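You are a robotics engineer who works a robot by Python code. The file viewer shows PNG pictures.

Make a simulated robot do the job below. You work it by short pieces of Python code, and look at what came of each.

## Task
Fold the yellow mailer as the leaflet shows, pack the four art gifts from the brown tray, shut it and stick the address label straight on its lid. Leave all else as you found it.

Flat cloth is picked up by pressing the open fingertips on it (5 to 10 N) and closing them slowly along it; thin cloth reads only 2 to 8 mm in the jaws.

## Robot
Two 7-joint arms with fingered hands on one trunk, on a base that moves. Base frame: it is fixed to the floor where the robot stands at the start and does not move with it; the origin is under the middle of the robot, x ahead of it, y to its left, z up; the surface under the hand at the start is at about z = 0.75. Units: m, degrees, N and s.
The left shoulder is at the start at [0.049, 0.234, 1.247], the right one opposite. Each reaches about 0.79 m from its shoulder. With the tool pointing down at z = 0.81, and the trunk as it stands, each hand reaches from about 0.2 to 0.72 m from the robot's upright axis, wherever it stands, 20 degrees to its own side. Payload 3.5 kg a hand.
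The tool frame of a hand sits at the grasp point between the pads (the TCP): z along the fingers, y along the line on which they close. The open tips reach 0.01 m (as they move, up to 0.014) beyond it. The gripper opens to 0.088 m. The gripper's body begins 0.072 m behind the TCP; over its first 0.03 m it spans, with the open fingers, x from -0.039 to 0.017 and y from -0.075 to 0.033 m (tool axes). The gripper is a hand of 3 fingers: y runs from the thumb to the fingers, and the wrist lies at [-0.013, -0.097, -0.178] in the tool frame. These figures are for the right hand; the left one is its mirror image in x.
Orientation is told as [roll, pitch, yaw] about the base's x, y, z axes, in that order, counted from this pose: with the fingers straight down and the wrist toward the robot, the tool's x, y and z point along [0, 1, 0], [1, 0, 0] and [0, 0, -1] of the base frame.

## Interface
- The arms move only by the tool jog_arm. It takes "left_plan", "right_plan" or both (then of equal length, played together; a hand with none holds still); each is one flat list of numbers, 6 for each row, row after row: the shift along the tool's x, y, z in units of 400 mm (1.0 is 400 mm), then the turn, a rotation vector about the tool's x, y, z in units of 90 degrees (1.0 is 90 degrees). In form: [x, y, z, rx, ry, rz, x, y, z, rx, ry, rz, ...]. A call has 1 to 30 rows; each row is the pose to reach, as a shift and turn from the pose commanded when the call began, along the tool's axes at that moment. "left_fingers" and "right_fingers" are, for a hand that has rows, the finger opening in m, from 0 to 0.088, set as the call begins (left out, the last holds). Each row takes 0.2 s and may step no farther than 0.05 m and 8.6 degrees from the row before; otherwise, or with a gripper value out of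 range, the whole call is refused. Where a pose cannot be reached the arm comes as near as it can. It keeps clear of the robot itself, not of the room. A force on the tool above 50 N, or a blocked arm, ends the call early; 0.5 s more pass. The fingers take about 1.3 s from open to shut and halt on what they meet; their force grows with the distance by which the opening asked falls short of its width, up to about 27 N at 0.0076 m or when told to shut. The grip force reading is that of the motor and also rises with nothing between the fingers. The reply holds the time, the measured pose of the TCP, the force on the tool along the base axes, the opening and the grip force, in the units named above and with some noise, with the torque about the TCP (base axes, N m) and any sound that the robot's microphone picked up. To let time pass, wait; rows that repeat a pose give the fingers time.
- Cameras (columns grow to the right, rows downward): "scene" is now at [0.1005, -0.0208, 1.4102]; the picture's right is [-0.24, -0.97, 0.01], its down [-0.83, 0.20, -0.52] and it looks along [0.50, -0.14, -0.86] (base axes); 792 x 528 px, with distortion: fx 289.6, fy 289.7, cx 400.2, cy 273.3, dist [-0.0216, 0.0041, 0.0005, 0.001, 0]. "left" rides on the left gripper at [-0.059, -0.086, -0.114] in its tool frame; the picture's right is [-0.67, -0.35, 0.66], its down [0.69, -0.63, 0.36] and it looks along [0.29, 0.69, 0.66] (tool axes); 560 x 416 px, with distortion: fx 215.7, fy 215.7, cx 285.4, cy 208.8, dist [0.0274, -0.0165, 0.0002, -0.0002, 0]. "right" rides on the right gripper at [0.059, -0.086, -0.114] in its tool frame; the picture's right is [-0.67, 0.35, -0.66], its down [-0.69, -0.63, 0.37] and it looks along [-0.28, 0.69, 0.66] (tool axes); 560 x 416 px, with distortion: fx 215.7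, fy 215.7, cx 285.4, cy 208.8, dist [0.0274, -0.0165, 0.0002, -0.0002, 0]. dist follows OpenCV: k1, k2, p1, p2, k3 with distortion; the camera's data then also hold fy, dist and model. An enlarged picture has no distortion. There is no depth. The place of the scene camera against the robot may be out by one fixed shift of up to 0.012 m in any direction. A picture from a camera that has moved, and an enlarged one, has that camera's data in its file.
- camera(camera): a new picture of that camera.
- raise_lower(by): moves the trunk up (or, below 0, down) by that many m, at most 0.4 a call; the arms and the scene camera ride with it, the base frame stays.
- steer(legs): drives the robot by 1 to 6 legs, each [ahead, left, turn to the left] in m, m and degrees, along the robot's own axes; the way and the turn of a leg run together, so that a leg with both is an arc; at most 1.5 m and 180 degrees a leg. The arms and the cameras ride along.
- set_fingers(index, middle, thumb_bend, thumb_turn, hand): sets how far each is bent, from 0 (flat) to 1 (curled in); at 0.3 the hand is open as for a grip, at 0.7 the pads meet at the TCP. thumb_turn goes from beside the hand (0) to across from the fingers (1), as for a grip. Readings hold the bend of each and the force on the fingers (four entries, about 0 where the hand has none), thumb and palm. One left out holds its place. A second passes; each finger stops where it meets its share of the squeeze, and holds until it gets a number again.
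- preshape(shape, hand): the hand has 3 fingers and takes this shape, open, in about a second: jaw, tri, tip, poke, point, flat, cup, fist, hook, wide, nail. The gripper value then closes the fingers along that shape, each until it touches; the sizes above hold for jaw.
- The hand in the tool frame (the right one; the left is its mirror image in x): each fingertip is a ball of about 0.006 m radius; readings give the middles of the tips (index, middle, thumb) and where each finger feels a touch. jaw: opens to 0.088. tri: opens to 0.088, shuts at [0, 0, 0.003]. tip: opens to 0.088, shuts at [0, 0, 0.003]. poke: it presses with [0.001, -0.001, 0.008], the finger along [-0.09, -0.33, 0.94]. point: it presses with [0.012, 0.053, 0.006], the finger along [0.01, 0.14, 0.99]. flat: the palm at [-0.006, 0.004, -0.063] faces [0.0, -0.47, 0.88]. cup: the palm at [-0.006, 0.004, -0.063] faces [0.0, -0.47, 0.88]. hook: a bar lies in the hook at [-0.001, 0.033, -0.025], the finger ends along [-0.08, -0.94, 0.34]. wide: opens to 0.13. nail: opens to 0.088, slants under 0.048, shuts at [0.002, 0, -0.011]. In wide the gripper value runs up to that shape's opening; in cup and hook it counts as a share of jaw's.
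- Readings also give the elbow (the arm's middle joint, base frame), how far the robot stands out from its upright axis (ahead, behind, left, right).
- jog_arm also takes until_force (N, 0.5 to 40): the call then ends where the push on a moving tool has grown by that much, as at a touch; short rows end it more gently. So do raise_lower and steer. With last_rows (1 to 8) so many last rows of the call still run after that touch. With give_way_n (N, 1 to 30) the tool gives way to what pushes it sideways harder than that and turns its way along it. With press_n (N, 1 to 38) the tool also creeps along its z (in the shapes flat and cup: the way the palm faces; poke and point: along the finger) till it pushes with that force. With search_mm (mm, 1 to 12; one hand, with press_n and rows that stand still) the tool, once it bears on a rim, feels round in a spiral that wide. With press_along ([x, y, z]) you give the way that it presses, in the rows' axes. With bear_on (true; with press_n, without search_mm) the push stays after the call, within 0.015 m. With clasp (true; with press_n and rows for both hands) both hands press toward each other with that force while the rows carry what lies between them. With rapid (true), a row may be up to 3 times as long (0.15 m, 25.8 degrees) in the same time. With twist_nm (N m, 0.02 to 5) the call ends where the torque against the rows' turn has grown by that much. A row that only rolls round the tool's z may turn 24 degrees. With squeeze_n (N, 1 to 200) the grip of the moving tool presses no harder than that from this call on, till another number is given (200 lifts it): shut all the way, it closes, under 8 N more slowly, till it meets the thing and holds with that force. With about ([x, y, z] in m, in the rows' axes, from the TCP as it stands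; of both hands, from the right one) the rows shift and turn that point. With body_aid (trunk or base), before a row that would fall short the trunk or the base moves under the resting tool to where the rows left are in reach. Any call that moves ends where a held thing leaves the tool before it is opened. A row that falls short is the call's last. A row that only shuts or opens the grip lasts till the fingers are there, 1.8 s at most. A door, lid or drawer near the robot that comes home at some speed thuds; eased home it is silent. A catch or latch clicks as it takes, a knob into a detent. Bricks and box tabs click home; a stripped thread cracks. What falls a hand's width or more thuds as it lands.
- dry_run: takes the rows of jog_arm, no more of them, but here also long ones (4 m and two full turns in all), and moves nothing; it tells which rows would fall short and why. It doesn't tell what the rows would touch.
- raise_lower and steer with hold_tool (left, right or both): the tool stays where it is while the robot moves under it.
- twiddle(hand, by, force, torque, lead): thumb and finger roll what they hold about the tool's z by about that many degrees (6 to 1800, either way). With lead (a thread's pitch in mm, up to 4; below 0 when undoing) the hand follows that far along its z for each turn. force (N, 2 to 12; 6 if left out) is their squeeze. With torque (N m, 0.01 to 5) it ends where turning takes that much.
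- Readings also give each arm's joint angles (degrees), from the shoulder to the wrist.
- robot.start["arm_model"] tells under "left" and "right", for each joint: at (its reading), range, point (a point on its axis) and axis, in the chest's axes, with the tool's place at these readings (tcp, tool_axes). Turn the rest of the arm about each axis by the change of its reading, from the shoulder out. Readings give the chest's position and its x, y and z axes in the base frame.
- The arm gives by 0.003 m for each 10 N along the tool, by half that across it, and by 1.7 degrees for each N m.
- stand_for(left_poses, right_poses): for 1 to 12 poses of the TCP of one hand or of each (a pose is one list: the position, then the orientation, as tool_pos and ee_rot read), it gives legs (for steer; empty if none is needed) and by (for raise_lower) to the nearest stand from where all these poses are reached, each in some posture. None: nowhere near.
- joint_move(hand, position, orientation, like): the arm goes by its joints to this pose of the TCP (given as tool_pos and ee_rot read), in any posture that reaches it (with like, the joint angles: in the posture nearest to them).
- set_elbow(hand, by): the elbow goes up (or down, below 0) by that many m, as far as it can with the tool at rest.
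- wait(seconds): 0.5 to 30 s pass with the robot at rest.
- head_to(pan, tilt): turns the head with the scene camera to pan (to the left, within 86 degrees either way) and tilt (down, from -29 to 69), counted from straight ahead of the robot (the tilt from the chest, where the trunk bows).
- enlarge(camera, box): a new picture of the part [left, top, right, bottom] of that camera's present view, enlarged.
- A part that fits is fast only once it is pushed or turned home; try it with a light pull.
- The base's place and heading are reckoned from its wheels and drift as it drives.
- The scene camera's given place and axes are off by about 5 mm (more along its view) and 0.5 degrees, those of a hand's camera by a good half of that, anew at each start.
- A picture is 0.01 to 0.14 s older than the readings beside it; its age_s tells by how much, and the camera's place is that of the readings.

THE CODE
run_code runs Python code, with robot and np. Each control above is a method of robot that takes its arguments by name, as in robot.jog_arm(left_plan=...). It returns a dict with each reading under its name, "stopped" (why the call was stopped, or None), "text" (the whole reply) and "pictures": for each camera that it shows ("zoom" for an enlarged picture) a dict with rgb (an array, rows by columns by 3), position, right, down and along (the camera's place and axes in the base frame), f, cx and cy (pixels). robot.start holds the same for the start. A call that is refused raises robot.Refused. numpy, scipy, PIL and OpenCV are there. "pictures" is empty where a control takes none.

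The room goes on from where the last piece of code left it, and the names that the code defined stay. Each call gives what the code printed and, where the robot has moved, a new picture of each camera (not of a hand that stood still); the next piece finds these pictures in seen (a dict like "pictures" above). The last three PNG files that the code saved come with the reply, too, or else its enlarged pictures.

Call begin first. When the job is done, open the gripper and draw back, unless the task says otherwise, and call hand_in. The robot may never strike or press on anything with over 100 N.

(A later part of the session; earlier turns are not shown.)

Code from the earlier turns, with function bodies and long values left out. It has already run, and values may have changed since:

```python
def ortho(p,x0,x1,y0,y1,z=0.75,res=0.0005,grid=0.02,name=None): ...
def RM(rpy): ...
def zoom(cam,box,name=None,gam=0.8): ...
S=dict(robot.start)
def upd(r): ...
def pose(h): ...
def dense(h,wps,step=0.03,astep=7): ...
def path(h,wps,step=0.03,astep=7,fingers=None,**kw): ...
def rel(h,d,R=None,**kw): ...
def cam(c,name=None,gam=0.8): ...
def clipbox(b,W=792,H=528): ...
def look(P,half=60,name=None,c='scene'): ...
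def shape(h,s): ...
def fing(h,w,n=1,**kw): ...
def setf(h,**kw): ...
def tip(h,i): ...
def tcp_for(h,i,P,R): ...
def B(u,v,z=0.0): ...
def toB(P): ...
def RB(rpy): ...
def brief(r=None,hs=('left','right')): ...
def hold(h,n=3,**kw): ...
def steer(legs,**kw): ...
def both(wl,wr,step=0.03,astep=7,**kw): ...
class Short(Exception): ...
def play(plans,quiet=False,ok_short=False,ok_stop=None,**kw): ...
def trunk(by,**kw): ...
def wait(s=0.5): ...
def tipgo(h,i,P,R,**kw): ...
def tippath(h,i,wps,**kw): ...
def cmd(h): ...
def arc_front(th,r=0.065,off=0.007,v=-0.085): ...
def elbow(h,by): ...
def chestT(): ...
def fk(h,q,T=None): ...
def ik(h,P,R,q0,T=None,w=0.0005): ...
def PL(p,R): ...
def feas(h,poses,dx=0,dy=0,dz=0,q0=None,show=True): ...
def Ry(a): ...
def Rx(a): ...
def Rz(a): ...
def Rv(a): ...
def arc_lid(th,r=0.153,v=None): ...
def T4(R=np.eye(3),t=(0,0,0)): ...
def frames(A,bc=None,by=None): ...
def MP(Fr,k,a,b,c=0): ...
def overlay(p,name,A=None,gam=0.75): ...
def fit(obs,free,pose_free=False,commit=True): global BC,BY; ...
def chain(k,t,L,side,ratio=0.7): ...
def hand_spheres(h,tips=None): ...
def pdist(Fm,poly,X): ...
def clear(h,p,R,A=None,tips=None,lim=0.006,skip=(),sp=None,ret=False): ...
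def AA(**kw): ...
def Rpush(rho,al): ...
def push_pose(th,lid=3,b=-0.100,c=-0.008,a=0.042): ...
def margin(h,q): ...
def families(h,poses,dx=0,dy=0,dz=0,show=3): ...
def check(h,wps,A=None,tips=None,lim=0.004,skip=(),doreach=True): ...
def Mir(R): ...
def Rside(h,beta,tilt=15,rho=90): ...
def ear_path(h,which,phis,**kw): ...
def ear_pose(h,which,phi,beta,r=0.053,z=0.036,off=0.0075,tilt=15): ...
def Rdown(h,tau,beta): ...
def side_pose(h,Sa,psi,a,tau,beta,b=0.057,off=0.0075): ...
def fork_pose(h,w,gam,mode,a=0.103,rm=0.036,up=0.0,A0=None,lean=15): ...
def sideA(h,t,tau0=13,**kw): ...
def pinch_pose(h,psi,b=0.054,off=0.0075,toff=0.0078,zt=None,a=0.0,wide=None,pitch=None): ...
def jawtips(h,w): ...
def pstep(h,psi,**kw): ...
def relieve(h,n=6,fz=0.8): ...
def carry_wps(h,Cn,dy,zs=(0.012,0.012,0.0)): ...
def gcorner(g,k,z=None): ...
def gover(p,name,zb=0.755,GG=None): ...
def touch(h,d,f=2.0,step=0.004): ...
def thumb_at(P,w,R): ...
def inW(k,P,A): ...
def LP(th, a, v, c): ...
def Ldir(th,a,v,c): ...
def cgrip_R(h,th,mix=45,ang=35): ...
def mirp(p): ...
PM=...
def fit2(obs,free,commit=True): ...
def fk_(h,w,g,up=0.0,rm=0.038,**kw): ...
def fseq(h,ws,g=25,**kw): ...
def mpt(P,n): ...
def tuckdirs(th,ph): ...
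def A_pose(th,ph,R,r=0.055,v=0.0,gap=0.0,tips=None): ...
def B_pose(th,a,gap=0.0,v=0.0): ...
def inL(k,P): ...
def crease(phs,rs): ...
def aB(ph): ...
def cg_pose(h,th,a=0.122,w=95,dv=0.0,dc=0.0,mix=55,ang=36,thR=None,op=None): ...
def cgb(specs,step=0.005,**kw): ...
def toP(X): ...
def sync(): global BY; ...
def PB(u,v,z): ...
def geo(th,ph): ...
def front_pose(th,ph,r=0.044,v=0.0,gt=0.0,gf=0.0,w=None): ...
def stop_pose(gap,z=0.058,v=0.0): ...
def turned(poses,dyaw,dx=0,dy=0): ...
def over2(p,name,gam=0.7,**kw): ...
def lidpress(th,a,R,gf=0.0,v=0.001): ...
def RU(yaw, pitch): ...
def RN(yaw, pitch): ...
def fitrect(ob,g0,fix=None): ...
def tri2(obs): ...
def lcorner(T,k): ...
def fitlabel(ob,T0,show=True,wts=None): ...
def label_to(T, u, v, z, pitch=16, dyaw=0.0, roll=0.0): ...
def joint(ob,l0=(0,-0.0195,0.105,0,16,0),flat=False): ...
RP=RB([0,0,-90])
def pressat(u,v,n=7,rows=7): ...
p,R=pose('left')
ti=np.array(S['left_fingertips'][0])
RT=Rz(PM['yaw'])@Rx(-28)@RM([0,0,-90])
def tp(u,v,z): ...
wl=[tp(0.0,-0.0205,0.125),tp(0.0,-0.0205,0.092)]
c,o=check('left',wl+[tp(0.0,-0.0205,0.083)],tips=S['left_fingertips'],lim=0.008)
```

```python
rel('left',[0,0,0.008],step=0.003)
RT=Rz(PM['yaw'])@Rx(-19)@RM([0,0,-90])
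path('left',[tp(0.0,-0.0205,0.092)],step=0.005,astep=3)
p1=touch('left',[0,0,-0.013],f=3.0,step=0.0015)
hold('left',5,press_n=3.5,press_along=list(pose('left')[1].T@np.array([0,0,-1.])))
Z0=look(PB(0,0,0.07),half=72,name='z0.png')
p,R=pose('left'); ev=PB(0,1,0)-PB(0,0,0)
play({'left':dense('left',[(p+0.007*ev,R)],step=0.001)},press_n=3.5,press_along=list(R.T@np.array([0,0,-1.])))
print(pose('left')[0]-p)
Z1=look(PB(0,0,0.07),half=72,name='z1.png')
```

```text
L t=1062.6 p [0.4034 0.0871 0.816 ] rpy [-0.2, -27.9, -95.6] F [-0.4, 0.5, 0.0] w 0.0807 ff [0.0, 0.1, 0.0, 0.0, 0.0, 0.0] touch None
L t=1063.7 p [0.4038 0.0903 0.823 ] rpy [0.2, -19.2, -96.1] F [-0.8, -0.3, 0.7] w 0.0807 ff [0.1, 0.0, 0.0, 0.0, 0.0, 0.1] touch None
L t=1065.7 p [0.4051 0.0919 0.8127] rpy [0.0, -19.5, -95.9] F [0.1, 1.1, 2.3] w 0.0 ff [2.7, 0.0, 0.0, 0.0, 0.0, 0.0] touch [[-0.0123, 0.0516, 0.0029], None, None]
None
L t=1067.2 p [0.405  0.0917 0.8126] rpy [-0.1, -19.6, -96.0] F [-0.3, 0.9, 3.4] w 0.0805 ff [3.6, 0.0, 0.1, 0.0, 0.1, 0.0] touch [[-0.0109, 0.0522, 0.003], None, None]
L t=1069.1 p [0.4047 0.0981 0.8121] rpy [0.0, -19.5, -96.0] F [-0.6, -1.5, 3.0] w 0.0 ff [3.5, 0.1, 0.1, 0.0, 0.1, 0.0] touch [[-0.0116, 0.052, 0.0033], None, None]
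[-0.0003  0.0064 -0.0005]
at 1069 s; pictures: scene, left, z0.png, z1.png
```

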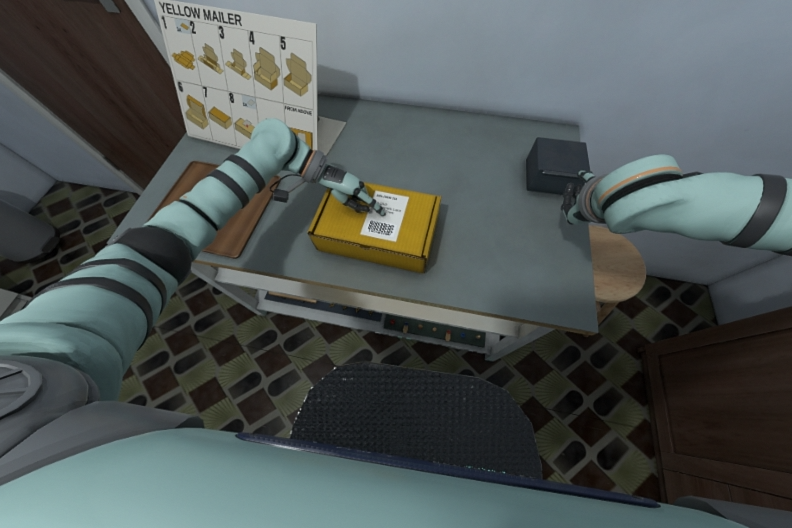

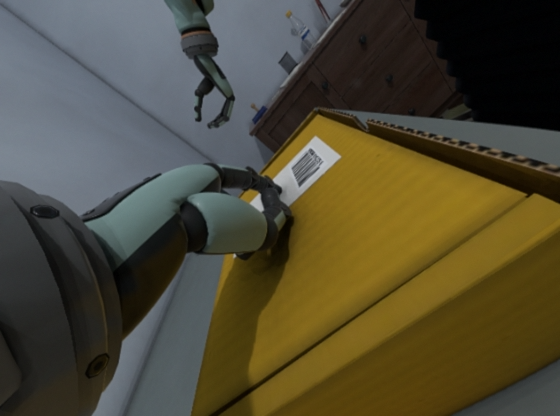

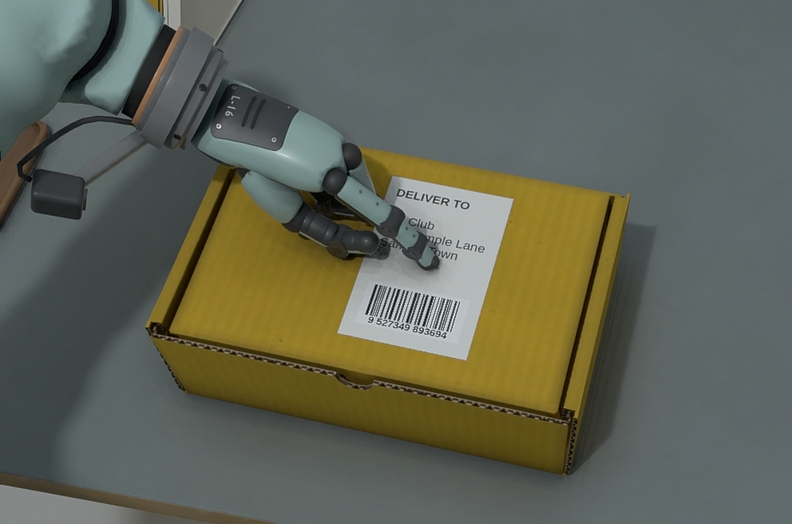

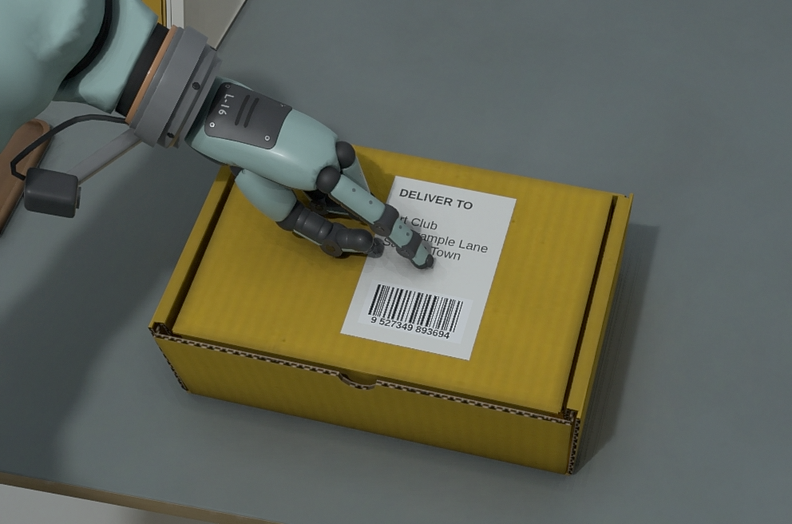

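```python
R=pose('left')[1]
hold('left',12,press_n=12,press_along=list(R.T@np.array([0,0,-1.])))
print(S.pop('heard',None))
rel('left',[0,0,0.02],step=0.003)
path('left',[(PB(0.0,0.08,0.17),RP)])
shape('left','jaw')
fing('left',0.088,n=3,squeeze_n=200)
wl=[(np.array([0.42,0.20,0.90]),RM([0,0,-75]))]
path('left',wl)
Zl=cam('left','zl.png',gam=0.7)
wl=[(np.array([0.33,0.34,0.97]),RM([0,0,-45])),(np.array([0.24,0.42,0.99]),RM([0,0,-25]))]
c,o=check('left',wl)
if o and not c: path('left',wl)
fing('right',0.088,n=3,squeeze_n=200)
wr=[(np.array([0.38,-0.40,0.99]),RU(0,20))]
c,o=check('right',wr)
if o and not c: path('right',wr)
r=robot.head_to(pan=5,tilt=52); upd(r)
wait(10)
Zs=look(PB(0,0,0.06),half=72,name='zs.png')
ortho(Zs,0.28,0.50,-0.10,0.22,z=0.8265,res=0.0004,grid=0.02,name='o.png')
```

```text
L t=1071.6 p [0.4045 0.0977 0.8097] rpy [0.0, -20.4, -96.0] F [-0.8, -0.7, 13.4] w 0.0 ff [13.0, 0.1, 0.0, 0.0, 0.1, 0.0] touch [[-0.0127, 0.0531, 0.002], None, None]
None
L t=1073.5 p [0.4048 0.0983 0.8232] rpy [0.0, -19.2, -96.0] F [0.1, 0.8, 0.8] w 0.0808 ff [0.0, 0.1, 0.1, 0.0, 0.1, 0.0] touch None
L t=1074.9 p [0.3961 0.1396 0.9212] rpy [0.1, 0.1, -96.2] F [-0.2, -1.0, 0.1] w 0.0 ff [0.1, 0.0, 0.0, 0.0, 0.1, 0.0] touch None
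jaw [0.3, 0.34, 0.33, 0.97] [[-0.0042, 0.0487, 0.0018], [0.0085, 0.0451, 0.0039], [-0.0022, -0.0464, 0.0035]] 0.0814
L t=1077.0 p [0.396  0.1395 0.9212] rpy [0.1, 0.1, -96.2] F [0.7, -0.2, -0.6] w 0.0812 ff [0.1, 0.0, 0.0, 0.0, 0.1, 0.0] touch None
L t=1078.7 p [0.42   0.2003 0.8993] rpy [0.0, -0.2, -74.9] F [0.3, -0.2, -0.5] w 0.0812 ff [0.0, 0.0, 0.0, 0.0, 0.1, 0.0] touch None
check left {} every row is in reach
L t=1083.3 p [0.2381 0.4219 0.9901] rpy [0.2, 0.0, -24.8] F [-0.4, 0.1, -0.1] w 0.0812 ff [0.0, 0.1, 0.0, 0.0, 0.1, 0.1] touch None
R t=1086.3 p [ 0.4201 -0.3017  0.9299] rpy [0.9, 75.0, 177.6] F [-0.4, -1.0, 0.7] w 0.0848 ff [0.0, 0.1, 0.1, 0.0, 0.1, 0.0] touch None
check right {} every row is in reach
R t=1088.7 p [ 0.3783 -0.4009  0.9908] rpy [0.2, 70.5, -180.0] F [-0.8, -0.3, 0.2] w 0.0848 ff [0.0, 0.0, 0.1, 0.0, 0.0, 0.0] touch None
at 1102 s; pictures: scene, right, left, zl.png, zs.png, o.png
```

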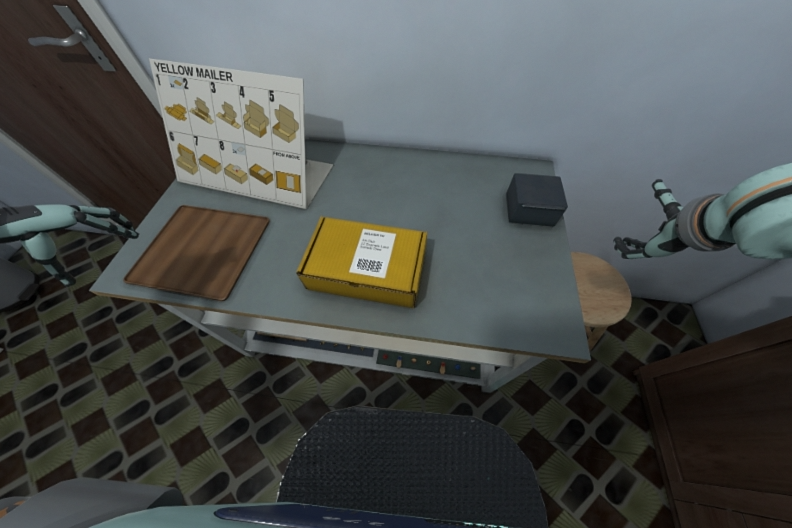

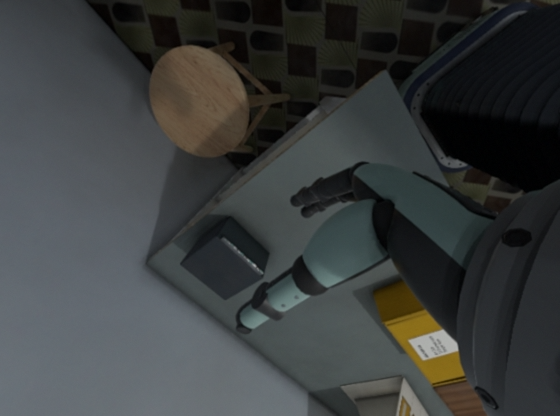

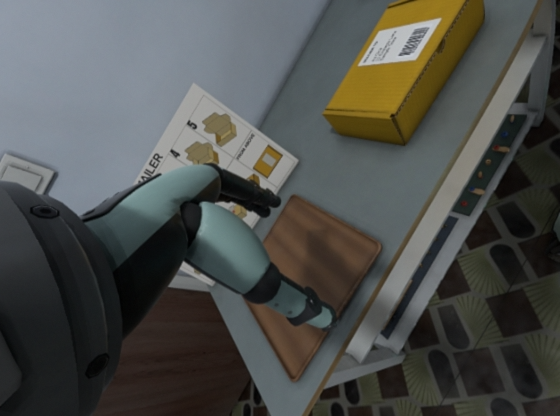

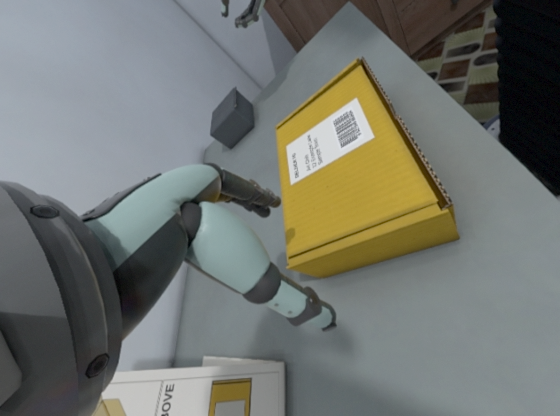

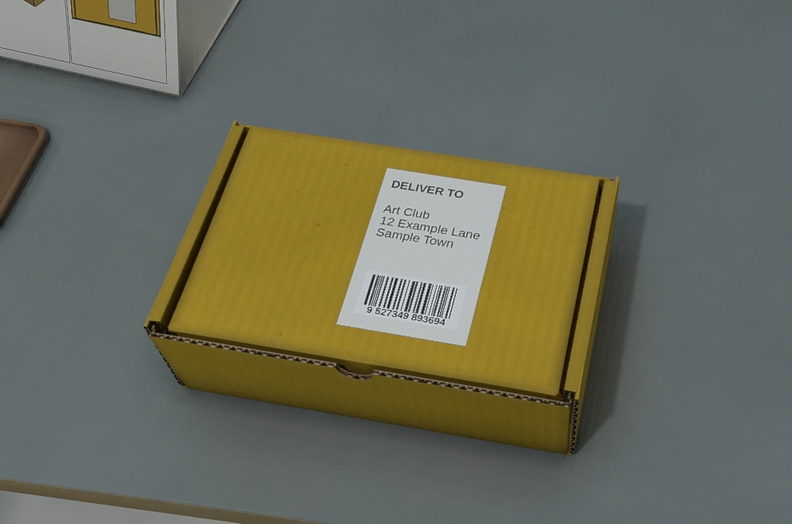

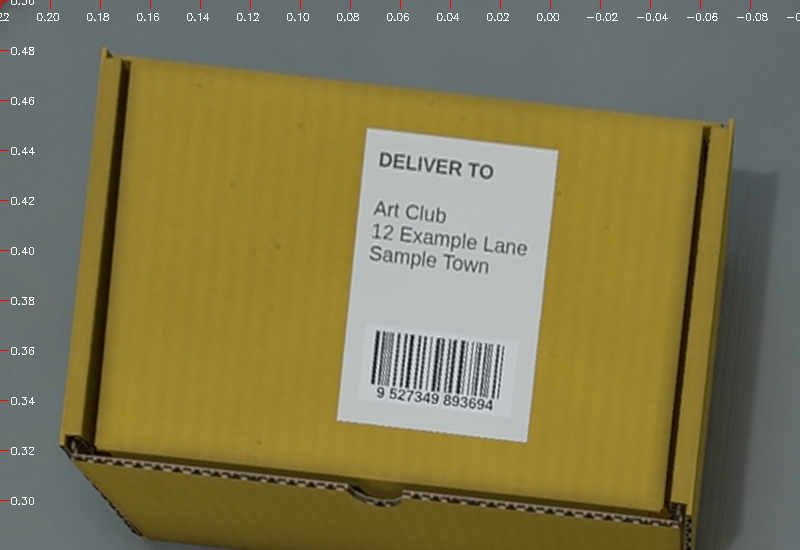

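```python
wait(25)
now=cam('scene')
st=robot.start['pictures']['scene']
ortho(st,0.15,0.80,-0.50,0.75,z=0.755,res=0.0014,grid=0.1,name='a.png')
ortho(now,0.15,0.80,-0.50,0.75,z=0.755,res=0.0014,grid=0.1,name='b.png')
z=zoom('left',[310,0,500,150],'c.png',gam=0.65)
```

```text
at 1132 s; pictures: scene, a.png, b.png, c.png
```

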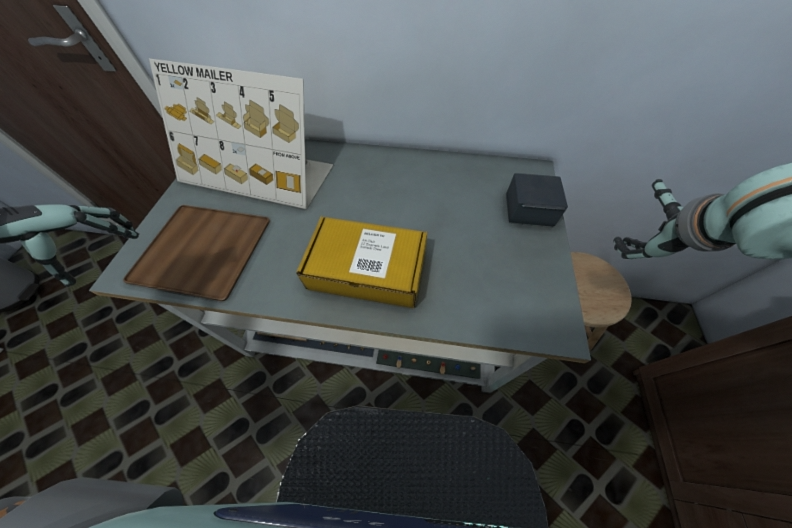

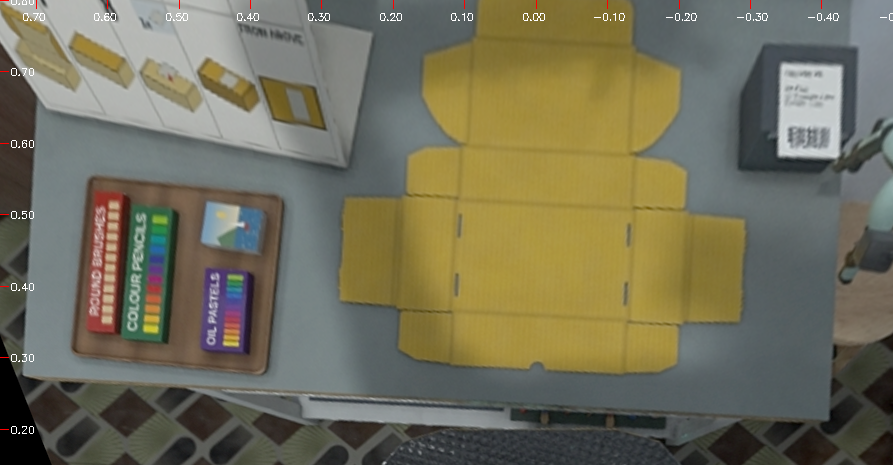

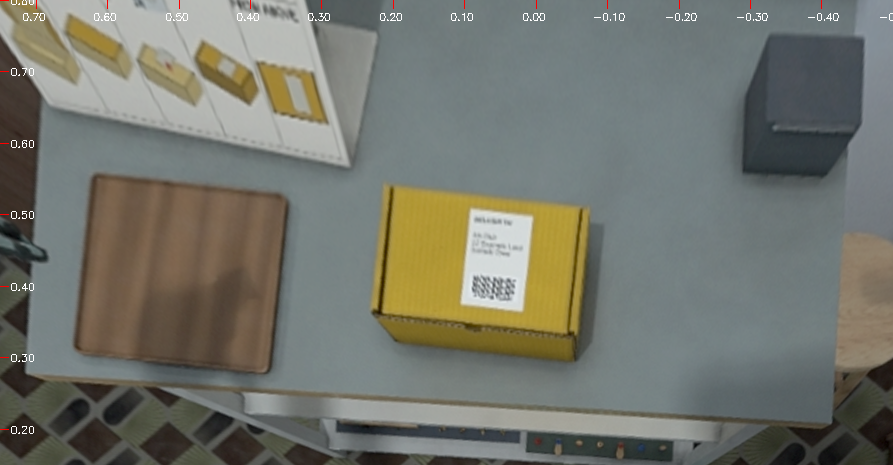

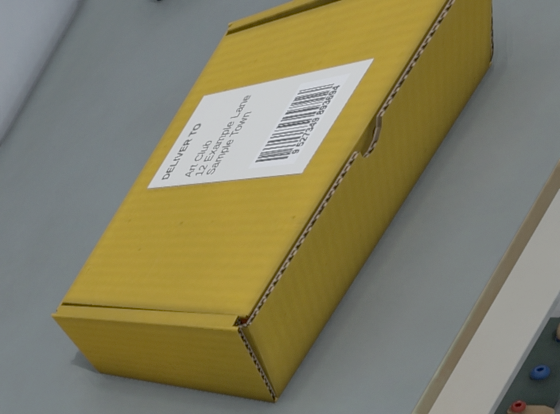

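Request:
hand_in()

```text
Handed in.
```

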